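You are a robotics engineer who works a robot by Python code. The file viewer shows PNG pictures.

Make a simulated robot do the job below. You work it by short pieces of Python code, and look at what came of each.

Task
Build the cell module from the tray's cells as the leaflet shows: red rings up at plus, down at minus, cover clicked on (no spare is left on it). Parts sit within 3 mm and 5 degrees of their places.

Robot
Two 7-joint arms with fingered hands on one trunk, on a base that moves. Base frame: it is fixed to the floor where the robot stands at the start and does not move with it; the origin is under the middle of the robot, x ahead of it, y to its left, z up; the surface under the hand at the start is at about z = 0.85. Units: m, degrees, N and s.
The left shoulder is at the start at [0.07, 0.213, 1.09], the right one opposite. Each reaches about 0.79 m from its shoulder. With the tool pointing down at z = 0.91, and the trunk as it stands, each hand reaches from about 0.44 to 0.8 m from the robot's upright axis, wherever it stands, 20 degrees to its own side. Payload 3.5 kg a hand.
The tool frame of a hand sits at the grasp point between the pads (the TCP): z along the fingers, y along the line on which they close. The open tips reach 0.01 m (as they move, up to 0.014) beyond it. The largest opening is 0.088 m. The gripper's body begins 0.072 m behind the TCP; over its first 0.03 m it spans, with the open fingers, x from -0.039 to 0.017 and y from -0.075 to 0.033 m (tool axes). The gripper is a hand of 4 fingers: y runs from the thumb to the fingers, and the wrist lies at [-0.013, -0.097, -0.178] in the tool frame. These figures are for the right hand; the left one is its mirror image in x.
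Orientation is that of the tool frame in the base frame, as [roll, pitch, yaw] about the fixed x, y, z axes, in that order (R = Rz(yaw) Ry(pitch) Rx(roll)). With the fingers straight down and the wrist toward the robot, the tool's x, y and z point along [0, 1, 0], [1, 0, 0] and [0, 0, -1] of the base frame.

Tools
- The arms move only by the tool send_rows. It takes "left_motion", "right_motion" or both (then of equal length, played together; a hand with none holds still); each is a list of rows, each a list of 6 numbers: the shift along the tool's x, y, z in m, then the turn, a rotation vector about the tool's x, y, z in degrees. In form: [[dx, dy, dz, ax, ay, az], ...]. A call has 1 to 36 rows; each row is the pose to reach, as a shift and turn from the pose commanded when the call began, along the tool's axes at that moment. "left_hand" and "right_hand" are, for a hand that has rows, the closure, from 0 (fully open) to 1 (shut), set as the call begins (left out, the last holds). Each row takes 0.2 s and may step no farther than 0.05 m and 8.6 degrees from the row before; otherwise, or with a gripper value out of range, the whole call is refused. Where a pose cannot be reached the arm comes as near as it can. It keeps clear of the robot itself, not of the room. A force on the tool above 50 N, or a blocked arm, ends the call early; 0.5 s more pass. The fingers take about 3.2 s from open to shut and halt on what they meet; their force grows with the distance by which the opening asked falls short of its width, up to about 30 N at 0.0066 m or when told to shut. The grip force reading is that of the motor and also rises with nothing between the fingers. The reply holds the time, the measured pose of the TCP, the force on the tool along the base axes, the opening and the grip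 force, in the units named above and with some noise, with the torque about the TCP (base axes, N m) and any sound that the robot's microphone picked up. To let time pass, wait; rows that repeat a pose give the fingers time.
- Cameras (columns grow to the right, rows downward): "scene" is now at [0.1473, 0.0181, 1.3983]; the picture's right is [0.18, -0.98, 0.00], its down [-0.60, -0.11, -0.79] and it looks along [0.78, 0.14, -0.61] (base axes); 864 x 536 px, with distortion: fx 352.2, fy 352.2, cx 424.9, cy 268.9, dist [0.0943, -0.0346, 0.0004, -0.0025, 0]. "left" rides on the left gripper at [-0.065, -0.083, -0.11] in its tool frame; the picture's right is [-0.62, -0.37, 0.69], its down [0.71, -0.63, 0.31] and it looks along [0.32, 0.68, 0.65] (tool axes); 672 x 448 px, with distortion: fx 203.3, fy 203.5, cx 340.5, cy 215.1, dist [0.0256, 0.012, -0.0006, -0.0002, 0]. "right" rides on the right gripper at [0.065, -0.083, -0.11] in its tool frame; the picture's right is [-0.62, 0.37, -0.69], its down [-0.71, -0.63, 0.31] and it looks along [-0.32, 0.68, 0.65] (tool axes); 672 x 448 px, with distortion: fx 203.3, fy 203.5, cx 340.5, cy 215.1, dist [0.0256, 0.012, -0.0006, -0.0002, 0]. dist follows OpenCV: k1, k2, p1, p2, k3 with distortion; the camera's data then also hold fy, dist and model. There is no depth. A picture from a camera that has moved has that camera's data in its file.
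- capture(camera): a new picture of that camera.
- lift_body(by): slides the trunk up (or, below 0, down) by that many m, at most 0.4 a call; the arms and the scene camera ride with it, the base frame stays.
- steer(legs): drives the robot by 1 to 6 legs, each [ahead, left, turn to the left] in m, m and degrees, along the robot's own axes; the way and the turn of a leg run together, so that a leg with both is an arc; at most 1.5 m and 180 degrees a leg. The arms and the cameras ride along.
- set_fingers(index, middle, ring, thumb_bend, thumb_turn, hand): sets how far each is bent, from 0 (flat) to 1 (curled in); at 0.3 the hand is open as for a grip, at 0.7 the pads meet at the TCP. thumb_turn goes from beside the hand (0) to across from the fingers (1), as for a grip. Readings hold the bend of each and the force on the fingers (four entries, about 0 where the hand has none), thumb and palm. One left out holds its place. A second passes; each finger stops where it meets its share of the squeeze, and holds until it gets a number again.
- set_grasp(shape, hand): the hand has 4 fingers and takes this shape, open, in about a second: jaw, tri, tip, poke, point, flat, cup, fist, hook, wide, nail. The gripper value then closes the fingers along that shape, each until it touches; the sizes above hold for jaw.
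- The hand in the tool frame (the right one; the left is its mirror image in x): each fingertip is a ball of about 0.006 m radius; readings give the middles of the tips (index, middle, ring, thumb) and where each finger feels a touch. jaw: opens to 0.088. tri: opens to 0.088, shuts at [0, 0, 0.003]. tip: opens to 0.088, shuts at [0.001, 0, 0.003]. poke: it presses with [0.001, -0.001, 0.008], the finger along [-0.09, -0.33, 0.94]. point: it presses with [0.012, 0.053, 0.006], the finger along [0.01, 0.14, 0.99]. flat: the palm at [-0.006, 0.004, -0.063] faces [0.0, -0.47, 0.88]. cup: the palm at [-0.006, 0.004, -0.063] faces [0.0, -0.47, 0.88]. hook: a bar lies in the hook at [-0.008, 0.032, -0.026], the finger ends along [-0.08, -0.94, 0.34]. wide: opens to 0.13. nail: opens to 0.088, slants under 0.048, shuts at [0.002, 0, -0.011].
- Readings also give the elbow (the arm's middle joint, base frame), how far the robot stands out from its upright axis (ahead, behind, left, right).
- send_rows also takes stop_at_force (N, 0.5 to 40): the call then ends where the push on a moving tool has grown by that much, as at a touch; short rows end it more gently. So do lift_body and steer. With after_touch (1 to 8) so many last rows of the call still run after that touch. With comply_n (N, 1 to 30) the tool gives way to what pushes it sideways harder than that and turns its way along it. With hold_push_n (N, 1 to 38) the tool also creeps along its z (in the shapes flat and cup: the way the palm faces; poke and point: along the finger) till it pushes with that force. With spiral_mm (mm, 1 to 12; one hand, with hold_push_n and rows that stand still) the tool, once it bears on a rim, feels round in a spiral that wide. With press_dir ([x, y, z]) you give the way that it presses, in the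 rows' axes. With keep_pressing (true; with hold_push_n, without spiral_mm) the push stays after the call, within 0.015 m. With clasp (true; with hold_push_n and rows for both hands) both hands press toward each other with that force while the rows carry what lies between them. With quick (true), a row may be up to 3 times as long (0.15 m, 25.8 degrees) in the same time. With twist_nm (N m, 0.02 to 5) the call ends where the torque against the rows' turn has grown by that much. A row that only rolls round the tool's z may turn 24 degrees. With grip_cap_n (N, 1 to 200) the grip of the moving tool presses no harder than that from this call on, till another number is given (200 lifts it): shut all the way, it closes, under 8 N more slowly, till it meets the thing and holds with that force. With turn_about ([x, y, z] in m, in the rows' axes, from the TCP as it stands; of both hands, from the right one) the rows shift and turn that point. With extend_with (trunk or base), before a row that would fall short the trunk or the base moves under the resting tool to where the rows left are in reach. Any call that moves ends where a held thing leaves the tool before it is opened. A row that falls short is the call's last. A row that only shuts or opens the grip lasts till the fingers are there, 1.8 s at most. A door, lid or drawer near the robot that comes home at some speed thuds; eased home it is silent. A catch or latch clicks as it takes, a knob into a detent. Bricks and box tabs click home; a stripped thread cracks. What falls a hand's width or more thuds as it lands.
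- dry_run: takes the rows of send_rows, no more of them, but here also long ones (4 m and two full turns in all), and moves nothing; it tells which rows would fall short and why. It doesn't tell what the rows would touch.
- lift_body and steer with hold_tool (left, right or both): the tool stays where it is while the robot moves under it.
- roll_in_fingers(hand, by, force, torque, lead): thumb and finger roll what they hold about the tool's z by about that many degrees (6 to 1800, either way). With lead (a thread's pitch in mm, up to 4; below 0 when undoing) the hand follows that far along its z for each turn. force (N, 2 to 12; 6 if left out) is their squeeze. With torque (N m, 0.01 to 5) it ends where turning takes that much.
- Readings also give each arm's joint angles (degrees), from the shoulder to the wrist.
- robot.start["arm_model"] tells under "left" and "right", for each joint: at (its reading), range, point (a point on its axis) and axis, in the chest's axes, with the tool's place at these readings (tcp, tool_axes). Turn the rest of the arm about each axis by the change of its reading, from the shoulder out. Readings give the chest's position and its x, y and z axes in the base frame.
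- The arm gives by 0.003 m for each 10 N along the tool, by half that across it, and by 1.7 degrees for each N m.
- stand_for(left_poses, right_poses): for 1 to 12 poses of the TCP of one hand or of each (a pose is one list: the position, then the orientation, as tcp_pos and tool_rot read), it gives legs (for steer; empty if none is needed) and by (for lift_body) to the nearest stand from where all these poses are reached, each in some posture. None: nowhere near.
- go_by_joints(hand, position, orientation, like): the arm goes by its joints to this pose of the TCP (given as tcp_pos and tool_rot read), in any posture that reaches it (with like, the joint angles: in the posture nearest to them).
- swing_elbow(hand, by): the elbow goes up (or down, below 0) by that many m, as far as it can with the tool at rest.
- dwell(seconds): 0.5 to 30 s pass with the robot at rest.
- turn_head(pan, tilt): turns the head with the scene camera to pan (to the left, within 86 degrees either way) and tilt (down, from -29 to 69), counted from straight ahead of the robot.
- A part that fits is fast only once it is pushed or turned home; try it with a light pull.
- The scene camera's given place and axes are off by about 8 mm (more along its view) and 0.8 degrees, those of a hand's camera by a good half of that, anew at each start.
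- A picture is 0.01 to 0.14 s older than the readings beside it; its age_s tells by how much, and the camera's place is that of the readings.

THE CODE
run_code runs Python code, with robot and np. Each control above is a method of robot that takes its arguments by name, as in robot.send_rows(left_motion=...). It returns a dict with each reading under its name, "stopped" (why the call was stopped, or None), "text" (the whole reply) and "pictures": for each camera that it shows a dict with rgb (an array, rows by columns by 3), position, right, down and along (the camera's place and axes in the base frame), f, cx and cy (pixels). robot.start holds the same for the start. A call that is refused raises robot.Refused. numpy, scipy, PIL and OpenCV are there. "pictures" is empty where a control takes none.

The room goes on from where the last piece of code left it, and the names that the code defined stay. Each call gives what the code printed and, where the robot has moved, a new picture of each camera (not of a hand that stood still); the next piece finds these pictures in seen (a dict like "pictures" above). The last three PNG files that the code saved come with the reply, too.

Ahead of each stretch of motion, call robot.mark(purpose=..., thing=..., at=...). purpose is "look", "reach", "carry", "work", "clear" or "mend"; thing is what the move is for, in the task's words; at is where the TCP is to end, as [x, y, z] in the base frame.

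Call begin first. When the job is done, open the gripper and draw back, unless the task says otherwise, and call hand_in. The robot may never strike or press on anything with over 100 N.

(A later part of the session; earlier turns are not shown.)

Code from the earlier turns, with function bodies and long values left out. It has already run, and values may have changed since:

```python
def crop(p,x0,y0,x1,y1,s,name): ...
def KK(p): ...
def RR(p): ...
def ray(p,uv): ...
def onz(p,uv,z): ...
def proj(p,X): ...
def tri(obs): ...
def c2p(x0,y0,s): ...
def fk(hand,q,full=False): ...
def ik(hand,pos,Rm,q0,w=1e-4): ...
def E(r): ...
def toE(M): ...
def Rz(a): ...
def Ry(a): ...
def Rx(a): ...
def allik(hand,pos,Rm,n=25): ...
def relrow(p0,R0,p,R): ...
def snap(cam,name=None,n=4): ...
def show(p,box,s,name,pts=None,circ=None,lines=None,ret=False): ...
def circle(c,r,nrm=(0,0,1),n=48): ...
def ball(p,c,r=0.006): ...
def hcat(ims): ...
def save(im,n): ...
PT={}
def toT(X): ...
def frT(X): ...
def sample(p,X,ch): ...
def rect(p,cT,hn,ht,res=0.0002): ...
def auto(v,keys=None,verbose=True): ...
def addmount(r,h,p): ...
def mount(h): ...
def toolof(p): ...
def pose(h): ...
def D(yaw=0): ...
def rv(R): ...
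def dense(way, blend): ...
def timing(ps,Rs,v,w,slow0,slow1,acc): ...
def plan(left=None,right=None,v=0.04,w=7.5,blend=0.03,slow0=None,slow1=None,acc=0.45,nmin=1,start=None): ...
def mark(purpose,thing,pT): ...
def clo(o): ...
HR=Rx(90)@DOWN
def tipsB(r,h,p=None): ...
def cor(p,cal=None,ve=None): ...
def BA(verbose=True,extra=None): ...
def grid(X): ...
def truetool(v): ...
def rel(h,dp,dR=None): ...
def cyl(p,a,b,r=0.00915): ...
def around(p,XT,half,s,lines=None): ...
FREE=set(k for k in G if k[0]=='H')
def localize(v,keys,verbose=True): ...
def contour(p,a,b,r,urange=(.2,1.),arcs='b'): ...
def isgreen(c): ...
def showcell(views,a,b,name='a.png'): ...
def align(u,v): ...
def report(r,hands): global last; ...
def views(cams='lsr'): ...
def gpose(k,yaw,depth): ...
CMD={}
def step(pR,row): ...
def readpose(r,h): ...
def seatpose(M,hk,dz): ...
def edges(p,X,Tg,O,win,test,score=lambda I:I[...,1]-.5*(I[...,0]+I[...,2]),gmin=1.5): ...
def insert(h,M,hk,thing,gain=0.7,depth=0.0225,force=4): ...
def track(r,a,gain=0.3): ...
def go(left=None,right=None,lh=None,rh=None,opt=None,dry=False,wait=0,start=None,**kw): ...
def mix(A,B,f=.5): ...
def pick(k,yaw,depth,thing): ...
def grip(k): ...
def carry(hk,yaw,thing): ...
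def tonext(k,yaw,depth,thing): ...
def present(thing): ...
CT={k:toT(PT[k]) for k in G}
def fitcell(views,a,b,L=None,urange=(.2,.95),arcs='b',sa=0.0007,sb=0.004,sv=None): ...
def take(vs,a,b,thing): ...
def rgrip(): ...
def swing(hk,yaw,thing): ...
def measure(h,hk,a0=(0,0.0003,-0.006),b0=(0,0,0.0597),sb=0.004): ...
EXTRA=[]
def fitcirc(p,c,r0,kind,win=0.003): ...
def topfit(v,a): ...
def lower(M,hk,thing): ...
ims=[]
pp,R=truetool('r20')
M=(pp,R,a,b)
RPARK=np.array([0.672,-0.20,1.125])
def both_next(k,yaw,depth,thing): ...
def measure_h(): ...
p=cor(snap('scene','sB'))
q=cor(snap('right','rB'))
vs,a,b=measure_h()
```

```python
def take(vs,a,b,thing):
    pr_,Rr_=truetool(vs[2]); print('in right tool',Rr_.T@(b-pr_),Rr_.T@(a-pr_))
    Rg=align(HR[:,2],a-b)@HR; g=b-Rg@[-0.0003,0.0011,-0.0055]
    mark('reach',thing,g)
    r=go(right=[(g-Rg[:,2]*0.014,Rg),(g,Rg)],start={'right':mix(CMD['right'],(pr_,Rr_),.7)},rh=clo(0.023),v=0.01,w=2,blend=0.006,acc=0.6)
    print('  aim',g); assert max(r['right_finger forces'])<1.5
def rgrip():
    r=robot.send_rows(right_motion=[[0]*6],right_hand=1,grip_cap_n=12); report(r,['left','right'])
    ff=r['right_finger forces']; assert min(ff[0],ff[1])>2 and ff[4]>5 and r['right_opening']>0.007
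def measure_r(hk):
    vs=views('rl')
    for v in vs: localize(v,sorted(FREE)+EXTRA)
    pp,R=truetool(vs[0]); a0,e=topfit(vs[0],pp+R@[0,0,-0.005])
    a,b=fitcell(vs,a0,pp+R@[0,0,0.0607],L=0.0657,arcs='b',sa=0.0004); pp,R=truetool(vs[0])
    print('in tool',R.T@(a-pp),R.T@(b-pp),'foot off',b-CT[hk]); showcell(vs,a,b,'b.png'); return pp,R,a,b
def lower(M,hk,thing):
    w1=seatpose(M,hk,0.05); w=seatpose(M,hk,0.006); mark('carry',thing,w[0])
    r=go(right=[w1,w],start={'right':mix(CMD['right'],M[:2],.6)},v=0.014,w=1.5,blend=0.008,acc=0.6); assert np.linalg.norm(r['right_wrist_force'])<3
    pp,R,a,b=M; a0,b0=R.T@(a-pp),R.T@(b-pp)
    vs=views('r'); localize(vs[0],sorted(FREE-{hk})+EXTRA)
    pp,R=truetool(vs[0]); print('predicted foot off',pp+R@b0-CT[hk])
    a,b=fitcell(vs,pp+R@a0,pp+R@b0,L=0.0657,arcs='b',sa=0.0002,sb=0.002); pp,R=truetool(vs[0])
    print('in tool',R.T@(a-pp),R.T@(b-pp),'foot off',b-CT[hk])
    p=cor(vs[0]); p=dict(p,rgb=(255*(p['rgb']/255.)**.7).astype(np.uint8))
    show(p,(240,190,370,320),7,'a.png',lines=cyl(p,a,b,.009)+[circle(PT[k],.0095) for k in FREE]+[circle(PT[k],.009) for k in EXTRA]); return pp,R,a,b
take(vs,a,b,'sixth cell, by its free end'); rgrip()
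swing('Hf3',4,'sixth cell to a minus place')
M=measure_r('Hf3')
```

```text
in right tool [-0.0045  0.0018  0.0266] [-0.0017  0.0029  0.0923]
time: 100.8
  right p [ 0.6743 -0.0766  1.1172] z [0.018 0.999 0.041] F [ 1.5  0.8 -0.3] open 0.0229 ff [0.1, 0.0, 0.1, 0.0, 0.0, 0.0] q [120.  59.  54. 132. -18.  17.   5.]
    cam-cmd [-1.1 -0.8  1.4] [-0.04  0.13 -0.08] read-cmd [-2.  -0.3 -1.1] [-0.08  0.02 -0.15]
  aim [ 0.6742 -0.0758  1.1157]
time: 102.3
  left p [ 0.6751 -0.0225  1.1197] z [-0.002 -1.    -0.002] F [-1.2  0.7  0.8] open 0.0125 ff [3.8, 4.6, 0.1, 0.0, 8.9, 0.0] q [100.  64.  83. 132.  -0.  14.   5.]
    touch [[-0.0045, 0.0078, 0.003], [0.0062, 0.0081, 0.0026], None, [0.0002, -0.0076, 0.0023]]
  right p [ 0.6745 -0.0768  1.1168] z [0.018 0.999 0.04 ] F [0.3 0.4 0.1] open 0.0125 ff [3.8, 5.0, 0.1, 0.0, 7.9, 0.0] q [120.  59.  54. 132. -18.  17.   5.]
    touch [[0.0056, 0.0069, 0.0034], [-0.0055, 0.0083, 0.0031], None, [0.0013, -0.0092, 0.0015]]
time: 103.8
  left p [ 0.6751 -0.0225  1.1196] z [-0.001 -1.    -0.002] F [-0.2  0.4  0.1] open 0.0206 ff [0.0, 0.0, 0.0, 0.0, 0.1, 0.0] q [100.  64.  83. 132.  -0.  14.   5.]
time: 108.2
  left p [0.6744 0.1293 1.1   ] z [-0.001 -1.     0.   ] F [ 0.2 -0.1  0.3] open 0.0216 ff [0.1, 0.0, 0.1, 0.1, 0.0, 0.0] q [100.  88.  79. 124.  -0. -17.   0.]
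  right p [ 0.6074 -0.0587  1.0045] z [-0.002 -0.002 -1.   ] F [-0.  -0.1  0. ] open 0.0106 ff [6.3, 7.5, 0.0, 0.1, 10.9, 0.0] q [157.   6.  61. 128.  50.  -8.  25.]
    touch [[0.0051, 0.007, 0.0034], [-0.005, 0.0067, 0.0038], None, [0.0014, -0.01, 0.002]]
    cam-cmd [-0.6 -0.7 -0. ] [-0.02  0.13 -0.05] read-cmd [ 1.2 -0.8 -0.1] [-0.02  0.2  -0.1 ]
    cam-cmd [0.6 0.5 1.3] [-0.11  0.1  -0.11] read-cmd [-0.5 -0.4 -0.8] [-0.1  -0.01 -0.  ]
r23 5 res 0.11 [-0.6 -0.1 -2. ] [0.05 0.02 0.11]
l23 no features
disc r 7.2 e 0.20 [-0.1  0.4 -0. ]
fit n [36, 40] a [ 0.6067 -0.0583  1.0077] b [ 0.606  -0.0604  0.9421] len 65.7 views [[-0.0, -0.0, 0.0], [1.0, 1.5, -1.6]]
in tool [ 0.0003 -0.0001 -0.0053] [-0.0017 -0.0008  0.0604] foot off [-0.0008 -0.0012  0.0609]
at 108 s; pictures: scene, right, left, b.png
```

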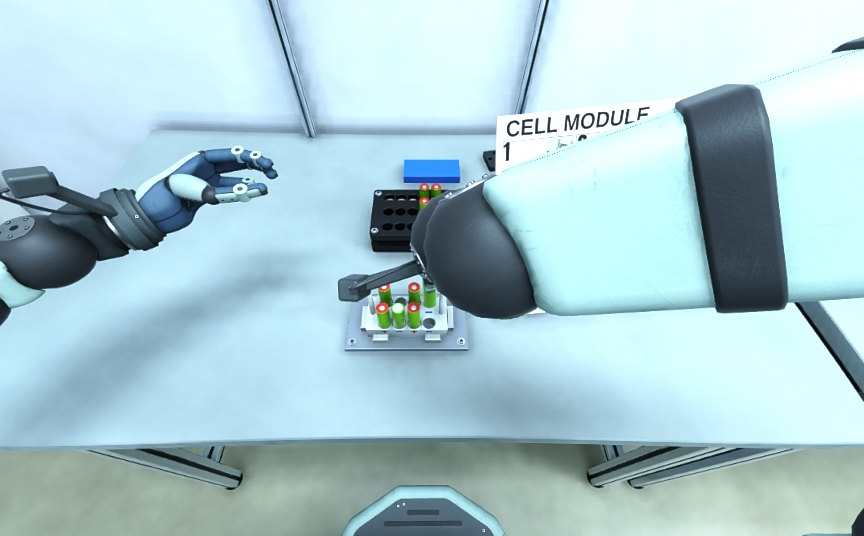

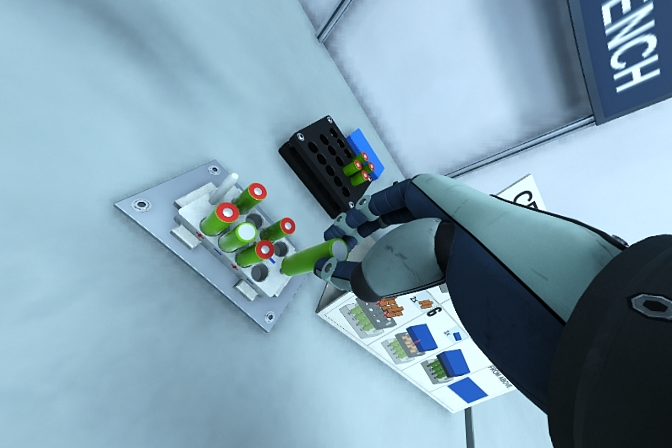

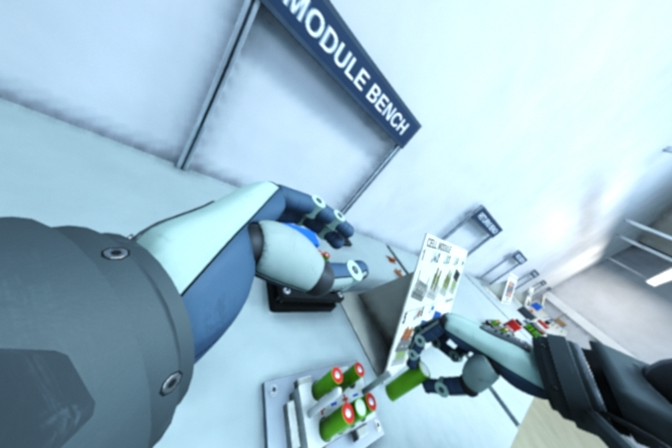

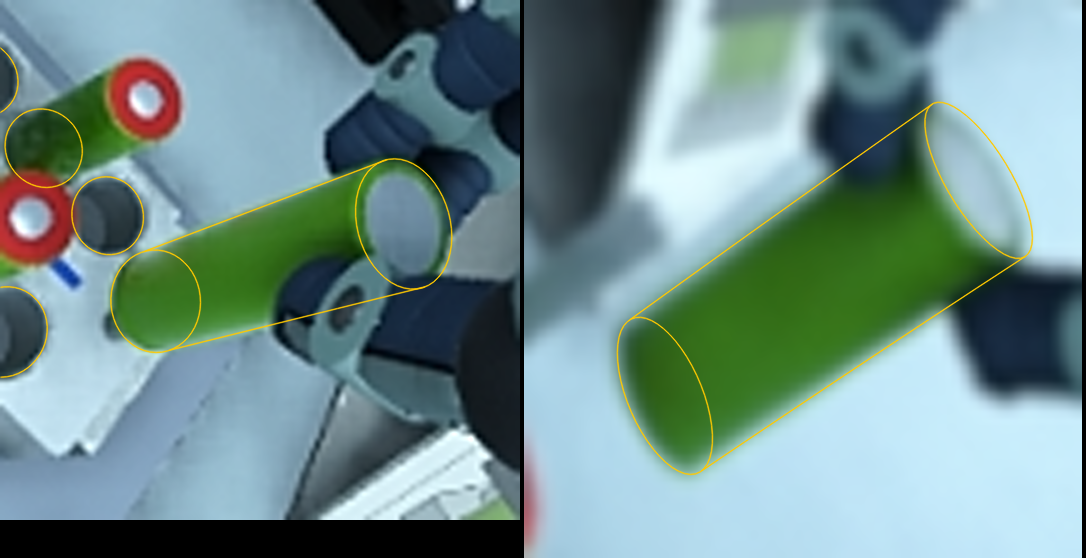

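```python
M=lower(M,'Hf3','sixth cell to a minus place')
```

```text
time: 109.6
  right p [ 0.6077 -0.0599  0.9481] z [ 0.011  0.028 -1.   ] F [-0.1 -0.5 -1. ] open 0.0106 ff [6.3, 7.5, 0.0, 0.0, 11.1, 0.1] q [150.   2.  57. 132.  48.   4.  30.]
    touch [[0.0051, 0.0071, 0.0033], [-0.0044, 0.0069, 0.0045], None, [0.0008, -0.0094, 0.0021]]
    cam-cmd [ 0.7 -0.1  0. ] [-0.25 -0.08 -0.04] read-cmd [ 0.4 -1.2 -1.4] [-0.19 -0.14 -0.  ]
r24 3 res 0.08 [-0.9 -0.8 -0. ] [-0.01  0.12 -0.06]
predicted foot off [-0.0004 -0.0016  0.0063]
fit n [25] a [ 0.6063 -0.0606  0.9532] b [ 0.6064 -0.0606  0.8875] len 65.7 views [[-0.0, -0.0, 0.0]]
in tool [ 0.0003 -0.0001 -0.0053] [-0.0015 -0.0007  0.0604] foot off [-0.0003 -0.0014  0.0063]
at 110 s; pictures: scene, right, a.png
```

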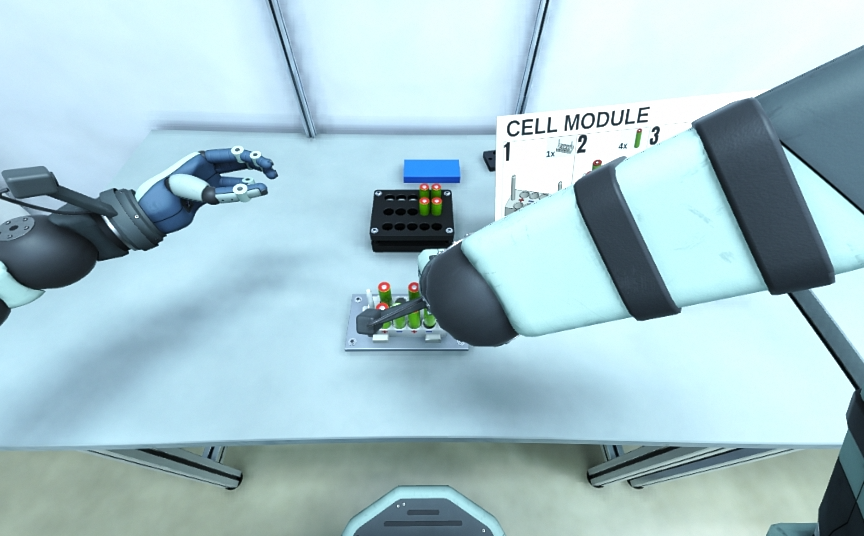

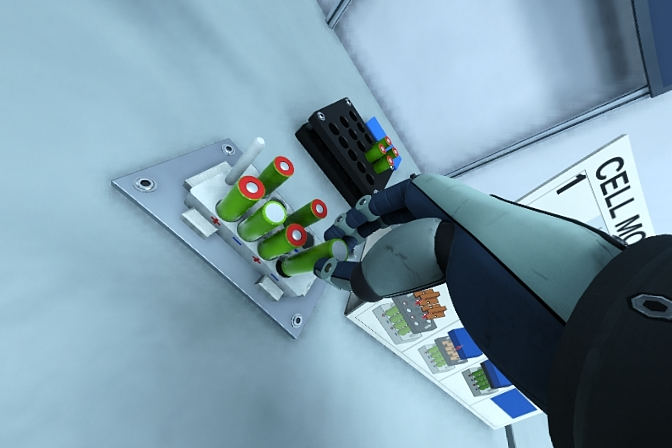

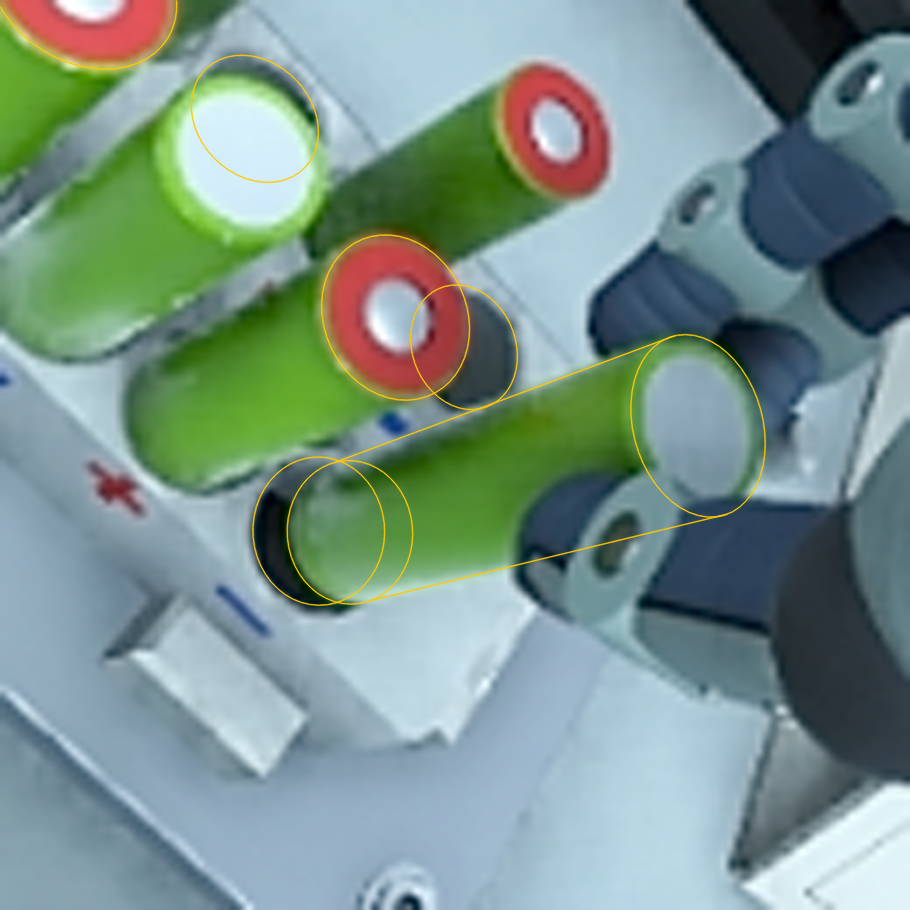

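```python
d=insert('right',M,'Hf3','sixth cell to a minus place',gain=0.85)
```

```text
time: 112.3 | stopped in row 10 (right hand): the force on the tool changed by as much as was asked; the commanded pose now lies on the row's line, as far along as the tool got
  right p [ 0.6076 -0.0587  0.9226] z [ 0.011  0.028 -1.   ] F [-0.  -0.2  0.2] open 0.0124 ff [4.8, 8.6, 0.0, 0.1, 11.3, 0.0] q [146.  -1.  56. 132.  50.   9.  32.]
    touch [[0.0046, 0.0072, 0.0026], [-0.0046, 0.0071, 0.0036], None, [-0.0004, -0.0102, 0.0019]]
    cam-cmd [0.  0.  0.4] [-0.24 -0.15 -0.  ] read-cmd [ 0.2 -0.1 -0.4] [-0.17 -0.2   0.  ]
depth 19.1 mm
at 112 s; pictures: scene, right
```

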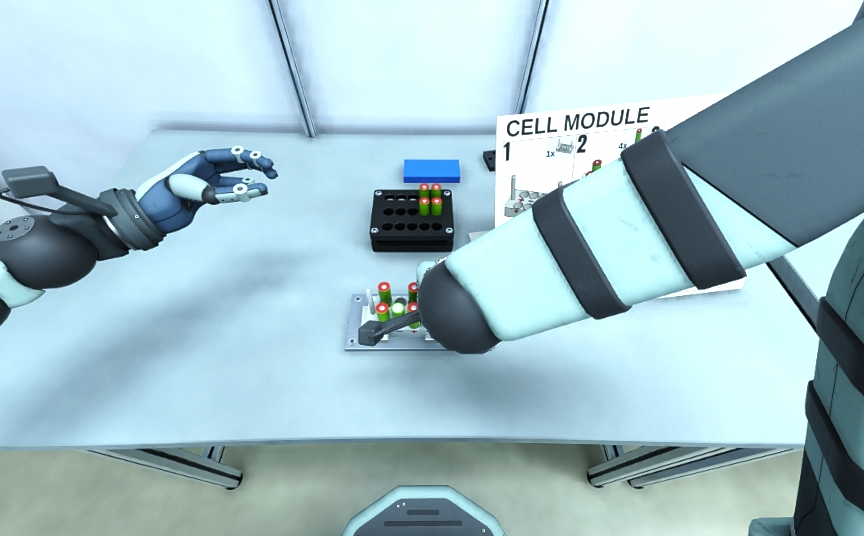

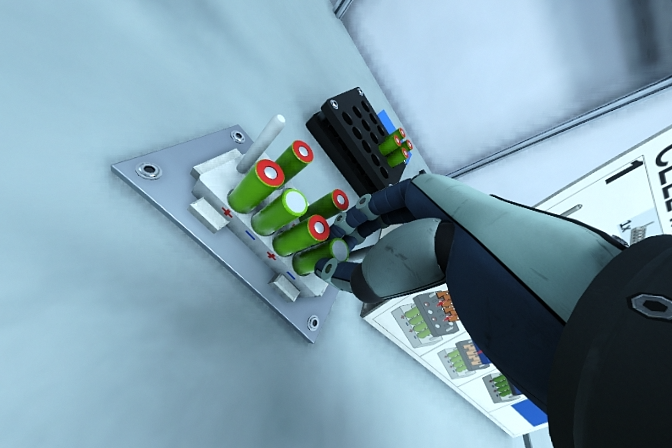

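```python
FREE.discard('Hf3')
f=[fitcirc(cor(v),frT(CT['Hb2']+[0,0,0.045]),.0088,'cell') for v in ['r23','r24']]; print([toT(x[0])-CT['Hb2'] for x in f])
PT['CMb2']=(f[0][0]+f[1][0])/2; EXTRA.append('CMb2')
both_next('Cb3',-12,0.0045,'seventh cell in the tray')
pick('Cb3',-12,0.0045,'seventh cell in the tray')
present('seventh cell to the other hand, to turn its red ring down')
vs,a,b=measure_h()
```

```text
[array([-0.0001, -0.0001,  0.045 ]), array([-0.    , -0.0003,  0.045 ])]
time: 117.9
  left p [ 0.8721 -0.0539  0.9369] z [-0.003 -0.    -1.   ] F [ 0.5  0.5 -0.4] open 0.0216 ff [0.0, 0.0, 0.1, 0.0, 0.1, 0.1] q [114.  -2.  57.  56.  49. -10. -35.]
  right p [ 0.6739 -0.1987  1.1254] z [-0.006  1.     0.002] F [-0.4  0.4 -0.9] open 0.0203 ff [0.0, 0.0, 0.0, 0.1, 0.1, 0.0] q [137.  82.  44. 127.  -4. -11.   6.]
    cam-cmd [-0.2 -0.2 -0.6] [-0.01  0.16 -0.03] read-cmd [-1.2 -1.  -1. ] [ 0.02  0.1  -0.  ]
    cam-cmd [1.9 1.3 0.4] [0.13 0.21 0.33] read-cmd [ 1.4  1.1 -0.8] [0.07 0.19 0.3 ]
l25 3 res 0.05 [-0.1 -0.1  0.2] [ 0.   -0.03  0.04]
time: 119.5
  left p [ 0.8718 -0.0547  0.9166] z [-0.001 -0.001 -1.   ] F [ 1.1 -0.3  0.1] open 0.0216 ff [0.1, 0.1, 0.0, 0.1, 0.0, 0.1] q [112.  -2.  56.  57.  48.  -8. -35.]
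    cam-cmd [-0.5 -1.  -0.9] [-0.04  0.14 -0.01] read-cmd [-1.5 -0.1 -0.7] [0.11 0.13 0.01]
   aim [ 0.8722 -0.0537  0.9174]
time: 120.8
  left p [ 0.8717 -0.0546  0.9165] z [-0.001 -0.001 -1.   ] F [ 0.6 -0.2  0.5] open 0.0131 ff [4.1, 4.6, 0.0, 0.1, 9.1, 0.0] q [112.  -2.  56.  57.  48.  -8. -35.]
    touch [[-0.0054, 0.0088, 0.0025], [0.0064, 0.009, 0.003], None, [0.0005, -0.0059, 0.0024]]
time: 125.5
  left p [ 0.6743 -0.0236  1.1213] z [ 0.001 -1.    -0.   ] F [-0.1  0.4 -1.1] open 0.0118 ff [6.3, 7.9, 0.1, 0.1, 12.5, 0.0] q [ 95.  64.  90. 132.   3.  14.   4.]
    touch [[-0.005, 0.0088, 0.003], [0.0044, 0.0091, 0.0038], None, [0.0015, -0.0082, 0.0018]]
  right p [ 0.6749 -0.1098  1.1187] z [-0.003  1.    -0.001] F [0.2 0.1 0.4] open 0.028 ff [0.0, 0.0, 0.0, 0.1, 0.0, 0.1] q [130.  64.  46. 131. -15.   8.   8.]
    cam-cmd [-0.7 -1.1  1.3] [0.02 0.11 0.07] read-cmd [-0.4 -1.7  0.5] [-0.02  0.1  -0.  ]
    cam-cmd [-0.1 -2.3 -1.3] [-0.05  0.16  0.19] read-cmd [ 0.2 -1.7 -1.4] [0.07 0.19 0.3 ]
fit n [36, 40, 40] a [ 0.677  -0.0162  1.1193] b [ 0.675  -0.0818  1.1198] len 65.7 views [[0.8, 1.0, -2.0], [0.1, -0.2, 0.1], [-1.6, 1.0, 0.7]]
in tool [-0.0001  0.0019 -0.0064] [-0.0005 -0.0002  0.0592]
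at 126 s; pictures: scene, right, left, a.png
```

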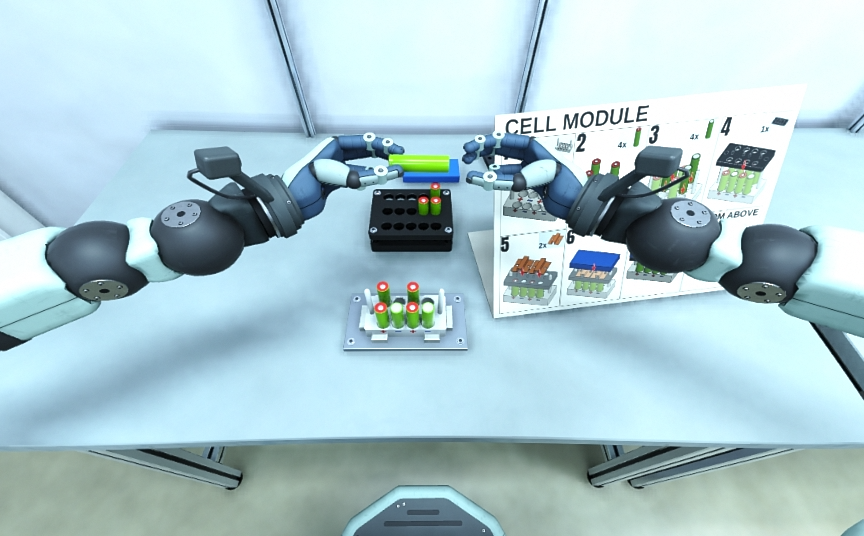

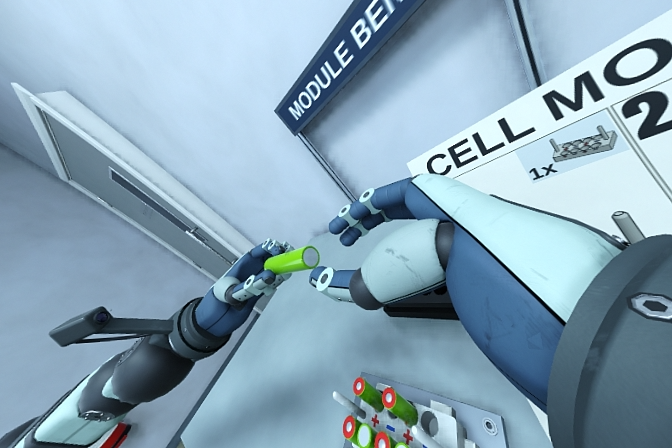

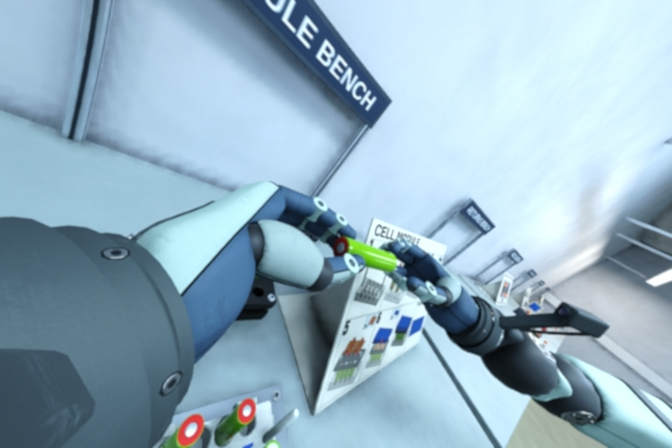

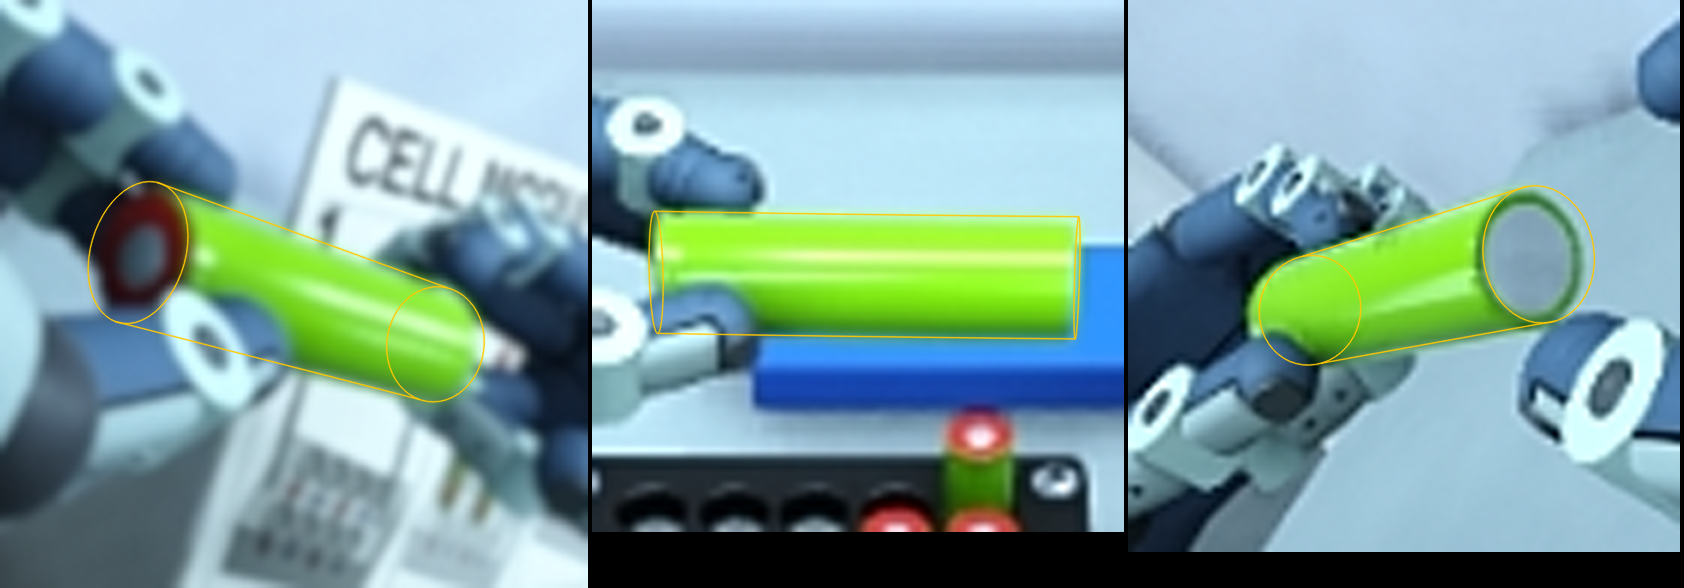

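```python
take(vs,a,b,'seventh cell, by its free end'); rgrip()
swing('Hb1',7,'seventh cell to a minus place')
M=measure_r('Hb1')
assert np.linalg.norm((M[3]-CT['Hb1'])[:2])<0.006
M=lower(M,'Hb1','seventh cell to a minus place')
```

```text
in right tool [0.0004 0.0018 0.027 ] [0.     0.0039 0.0927]
time: 126.9
  right p [ 0.6756 -0.0749  1.1204] z [0.026 1.    0.001] F [ 0.1 -0.6 -0.1] open 0.0219 ff [0.0, 0.1, 0.1, 0.0, 0.0, 0.0] q [126.  58.  49. 132. -17.  18.   8.]
    cam-cmd [0.3 0.9 0.2] [ 0.43 -0.08  0.3 ] read-cmd [-0.1  0.5  0.1] [ 0.37 -0.03  0.3 ]
  aim [ 0.6741 -0.0763  1.12  ]
time: 128.4
  left p [ 0.6745 -0.0232  1.1215] z [ 0.002 -1.    -0.   ] F [ 0.9  0.1 -0.8] open 0.0118 ff [5.7, 7.7, 0.0, 0.1, 12.9, 0.1] q [ 95.  64.  90. 132.   3.  14.   4.]
    touch [[-0.0047, 0.0086, 0.0026], [0.006, 0.0089, 0.0041], None, [0.0013, -0.0082, 0.0023]]
  right p [ 0.6758 -0.0748  1.1208] z [0.026 1.    0.002] F [ 0.5  0.4 -0.6] open 0.0119 ff [2.8, 4.2, 0.0, 0.0, 7.2, 0.0] q [126.  58.  49. 132. -17.  18.   8.]
    touch [[0.0056, 0.0073, 0.0032], [-0.0055, 0.0083, 0.003], None, [-0.0003, -0.0089, 0.0032]]
time: 129.9
  left p [ 0.6746 -0.0233  1.1216] z [ 0.001 -1.     0.   ] F [-0.   0.3 -0.3] open 0.0208 ff [0.0, 0.0, 0.0, 0.1, 0.0, 0.0] q [ 95.  64.  90. 132.   3.  14.   4.]
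time: 134.3
  left p [0.6747 0.1298 1.1002] z [-0.001 -1.    -0.   ] F [ 0.7  1.1 -1. ] open 0.021 ff [0.0, 0.1, 0.1, 0.0, 0.0, 0.0] q [ 95.  88.  85. 124.   0. -17.   0.]
  right p [ 0.6434 -0.0148  1.0027] z [-0.003 -0.001 -1.   ] F [-0.9  0.8 -0.4] open 0.0114 ff [3.8, 8.2, 0.1, 0.1, 11.2, 0.0] q [156.  -3.  55. 115.  42. -11.  20.]
    touch [[0.0052, 0.0068, 0.0027], [-0.0048, 0.0084, 0.0025], None, [-0.0004, -0.0091, 0.0024]]
    cam-cmd [-0.3 -0.2  0.2] [ 0.01  0.07 -0.08] read-cmd [ 1.1 -0.6  1.4] [-0.16  0.12  0.  ]
    cam-cmd [ 0.4 -0.2 -0.5] [-0.03  0.16 -0.2 ] read-cmd [ 0.4  0.  -1.1] [-0.12  0.19 -0.3 ]
r27 4 res 0.13 [-0.2  0.3 -0. ] [ 0.06  0.08 -0.04]
l27 no features
disc r 6.9 e 0.31 [ 1.8 -1.2 -0. ]
fit n [34, 33] a [ 0.6444 -0.0159  1.0077] b [ 0.644  -0.0138  0.942 ] len 65.7 views [[-0.0, -0.0, 0.0], [1.7, 1.3, -1.0]]
in tool [-0.0016  0.0013 -0.0051] [0.0006 0.0014 0.0605] foot off [0.001  0.0009 0.0608]
time: 136.0
  right p [ 0.6413 -0.0137  0.9489] z [ 0.005 -0.028 -1.   ] F [ 0.7 -0.4 -0.5] open 0.0117 ff [3.7, 8.8, 0.0, 0.0, 11.5, 0.1] q [151.  -9.  53. 117.  42.  -3.  24.]
    touch [[0.0052, 0.0072, 0.0029], [-0.0039, 0.0079, 0.0039], None, [-0.0006, -0.0089, 0.0033]]
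    cam-cmd [-0.5 -0.2  1. ] [ 0.29 -0.07 -0.08] read-cmd [ 0.5 -0.3 -0.8] [ 0.12 -0.02 -0.15]
r28 3 res 0.15 [-0.2  0.4 -0.1] [ 0.02  0.13 -0.04]
predicted foot off [-0.0007  0.0003  0.0069]
fit n [14] a [ 0.6422 -0.0147  0.9538] b [ 0.6416 -0.0148  0.8881] len 65.7 views [[0.0, 0.0, -0.0]]
in tool [-0.0016  0.0012 -0.0051] [0.0001 0.0007 0.0605] foot off [-0.0014 -0.0002  0.0069]
at 136 s; pictures: scene, right, left, b.png, a.png
```

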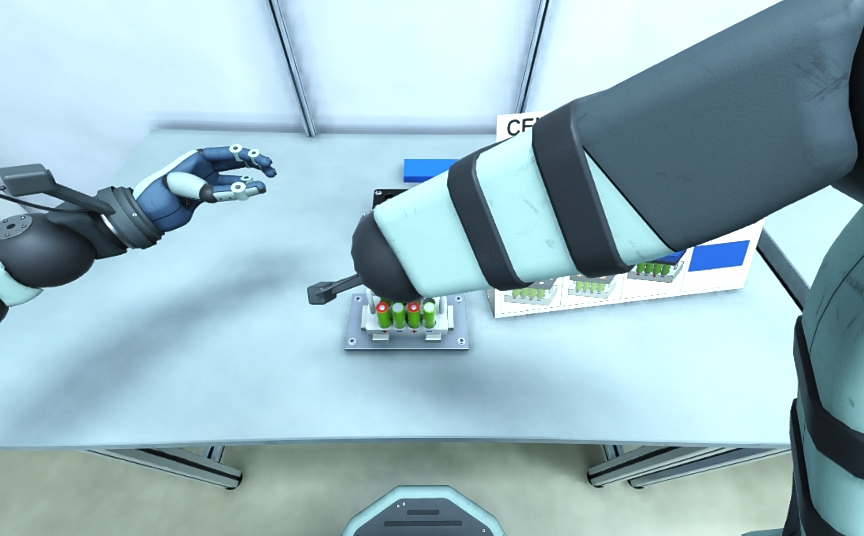

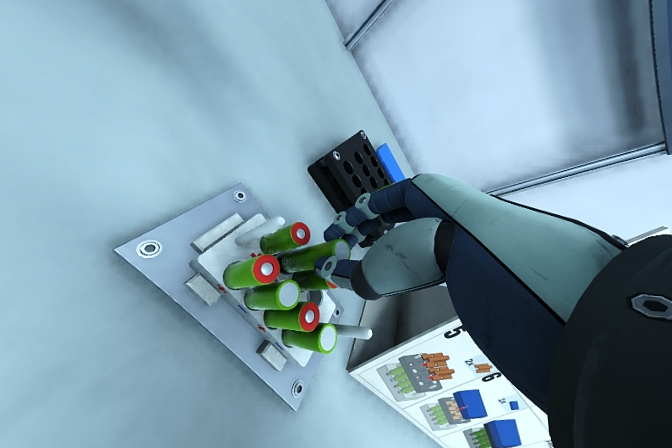

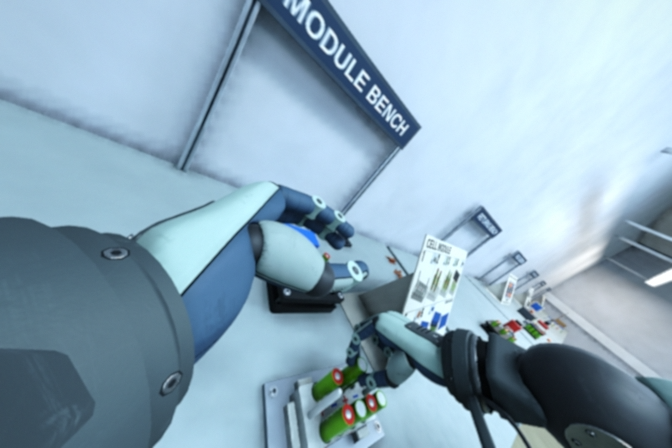

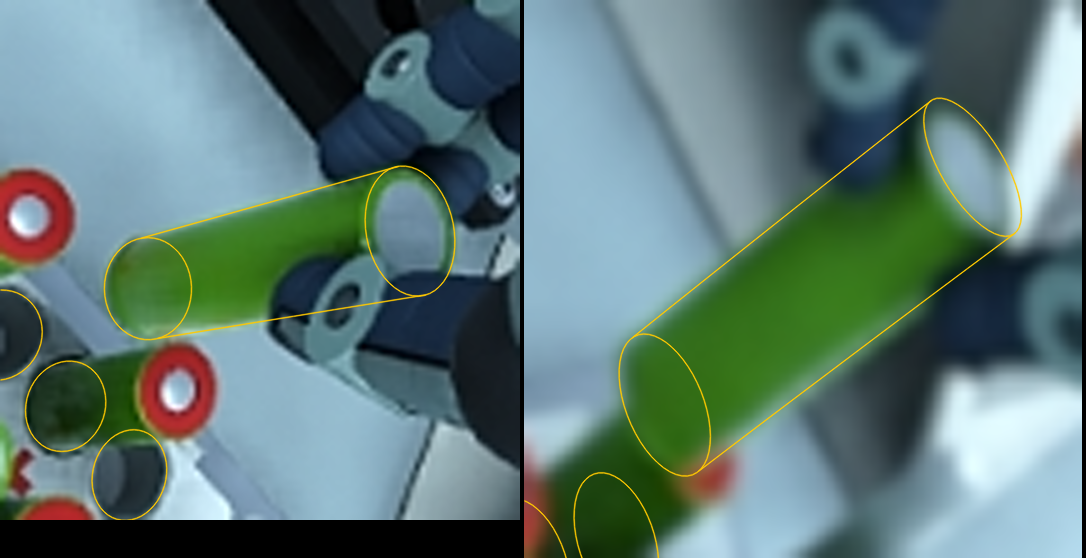

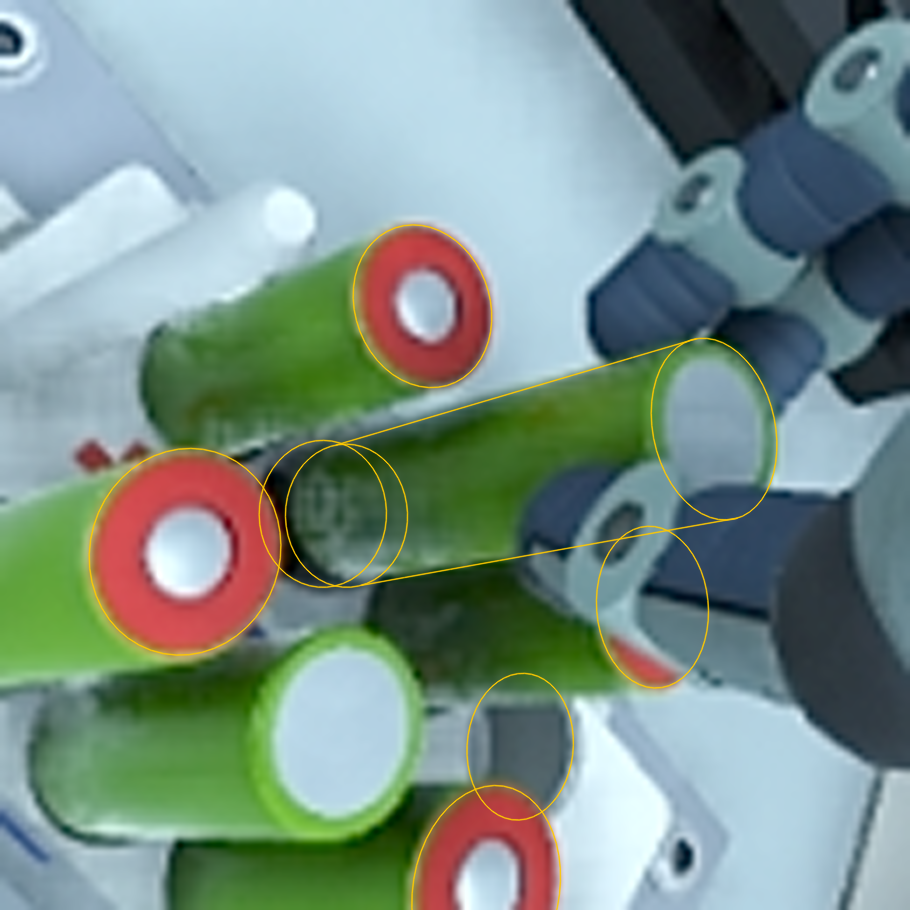

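```python
pp,R,a,b=M; M=(pp,R,a+[0,0.0003,0],b+[0.0002,0.0005,0])
d=insert('right',M,'Hb1','seventh cell to a minus place',gain=0.9)
```

```text
time: 138.5
  right p [ 0.6427 -0.014   0.9213] z [ 0.015 -0.03  -0.999] F [ 0.6 -0.2  4.1] open 0.0122 ff [3.4, 9.5, 0.0, 0.1, 11.3, 0.1] q [148. -12.  52. 118.  42.   2.  26.]
    touch [[0.0055, 0.0069, 0.0031], [-0.0041, 0.0093, 0.0041], None, [0.0004, -0.0089, 0.0024]]
    cam-cmd [ 0.1 -0.   2.8] [ 0.15 -0.38 -0.01] read-cmd [-0.6  1.   2.5] [ 0.17 -0.3  -0.2 ]
depth 20.4 mm
at 138 s; pictures: scene, right
```

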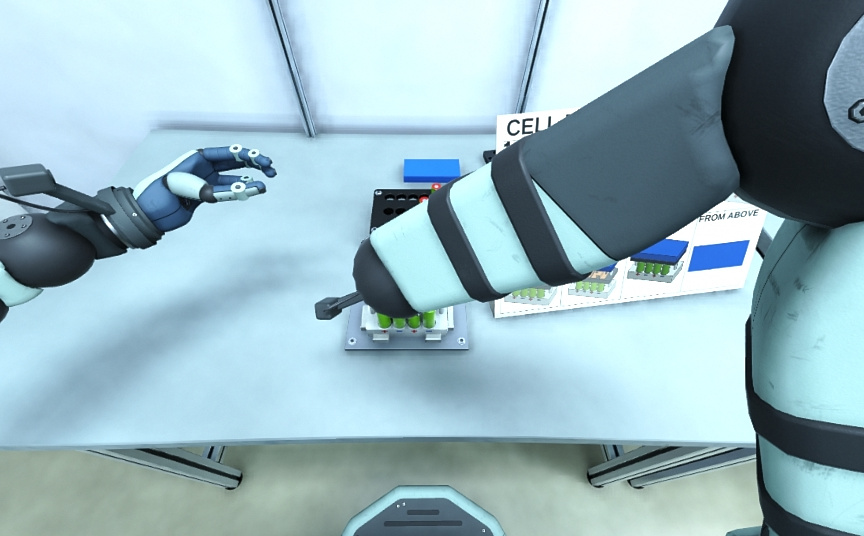

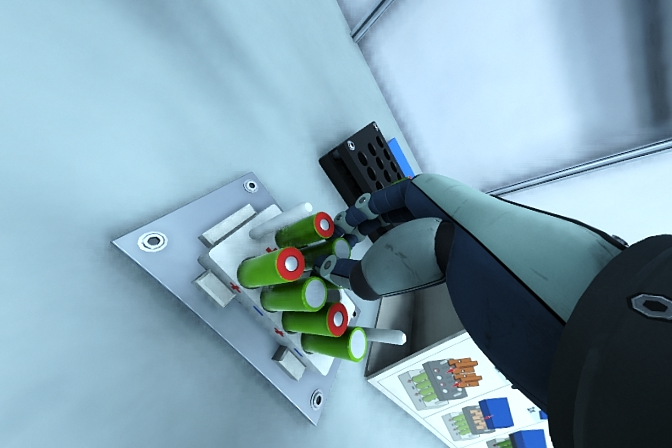

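```python
FREE.discard('Hb1')
p0,R0=CMD['right']; g,Rg=gpose('Cf3',-5,0.0045)
mark('reach','eighth cell in the tray',g+[0,0,0.02])
r=go(right=[(p0+[0,0,0.068],R0),(RPARK,HR)],left=[(g+[0,0,0.06],Rg),(g+[0,0,0.02],Rg)],rh=clo(0.020),blend=0.022,slow0={'right':(0.003,0.0013)})
assert not r['stopped']
pick('Cf3',-5,0.0045,'eighth cell in the tray')
present('eighth cell to the other hand, to turn its red ring down')
vs,a,b=measure_h()
```

```text
time: 143.3
  left p [ 0.8343 -0.0529  0.9371] z [ 0.003  0.003 -1.   ] F [0.  0.1 0. ] open 0.021 ff [0.1, 0.1, 0.0, 0.0, 0.0, 0.0] q [112.   3.  70.  68.  63.   5. -28.]
  right p [ 0.6712 -0.1998  1.1258] z [-0.     1.     0.003] F [-0.2  0.5 -0.7] open 0.0189 ff [0.0, 0.0, 0.0, 0.0, 0.0, 0.0] q [144.  81.  37. 127.  -6. -10.   6.]
    cam-cmd [ 0.1  0.9 -0.4] [ 0.16 -0.2   0.15] read-cmd [ 0.3  1.3 -0.5] [-0.01 -0.1   0.2 ]
    cam-cmd [-0.8  0.2  0.8] [ 0.18 -0.06  0.03] read-cmd [-0.3  1.   0.1] [ 0.36 -0.17 -0.1 ]
l29 2 res 0.09 [-0.3 -0.3  0.1] [-0.02  0.02 -0.01]
time: 144.8
  left p [ 0.8338 -0.053   0.9187] z [ 0.003  0.004 -1.   ] F [0.5 0.3 0.7] open 0.021 ff [0.0, 0.1, 0.0, 0.1, 0.1, 0.0] q [110.   3.  69.  68.  61.   6. -28.]
    cam-cmd [-0.6  0.9  1.2] [ 0.27 -0.23  0.22] read-cmd [ 1.4 -0.5  1.3] [ 0.16 -0.19  0.25]
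   aim [ 0.8342 -0.0537  0.9174]
time: 146.1
  left p [ 0.8334 -0.0529  0.9185] z [ 0.003  0.003 -1.   ] F [-0.6 -0.9 -0.1] open 0.0115 ff [6.8, 5.4, 0.1, 0.1, 12.3, 0.1] q [110.   3.  69.  68.  61.   6. -28.]
    touch [[-0.0059, 0.0078, 0.0033], [0.0043, 0.0069, 0.0039], None, [-0.0005, -0.0076, 0.0017]]
time: 150.9
  left p [ 0.6761 -0.0216  1.1199] z [-0.003 -1.    -0.005] F [-0.8 -0.6 -0.2] open 0.0118 ff [8.9, 7.6, 0.1, 0.0, 13.5, 0.1] q [ 87.  64.  99. 131.   7.  14.   3.]
    touch [[-0.0051, 0.0084, 0.0033], [0.0046, 0.0073, 0.0045], None, [0.0009, -0.0085, 0.0024]]
  right p [ 0.6732 -0.1068  1.1205] z [0.001 1.    0.005] F [-0.1 -0.5 -0.6] open 0.0254 ff [0.1, 0.0, 0.0, 0.0, 0.1, 0.0] q [133.  62.  40. 131. -19.   9.   8.]
    cam-cmd [ 1.1  1.  -0.1] [ 0.31 -0.15 -0.17] read-cmd [ 1.8  0.5 -0.6] [ 0.3  -0.05 -0.3 ]
    cam-cmd [-1.8  0.7  0.5] [ 0.26 -0.09 -0.07] read-cmd [ 0.2 -0.7 -0.1] [ 0.25 -0.17 -0.1 ]
fit n [37, 39, 38] a [ 0.6774 -0.0162  1.1188] b [ 0.6742 -0.0819  1.1198] len 65.7 views [[0.1, -0.2, -1.2], [0.1, -0.0, 0.1], [-0.8, 0.3, -0.2]]
in tool [-0.0001  0.0012 -0.0055] [-0.0015 -0.0018  0.0601]
at 151 s; pictures: scene, right, left, a.png
```

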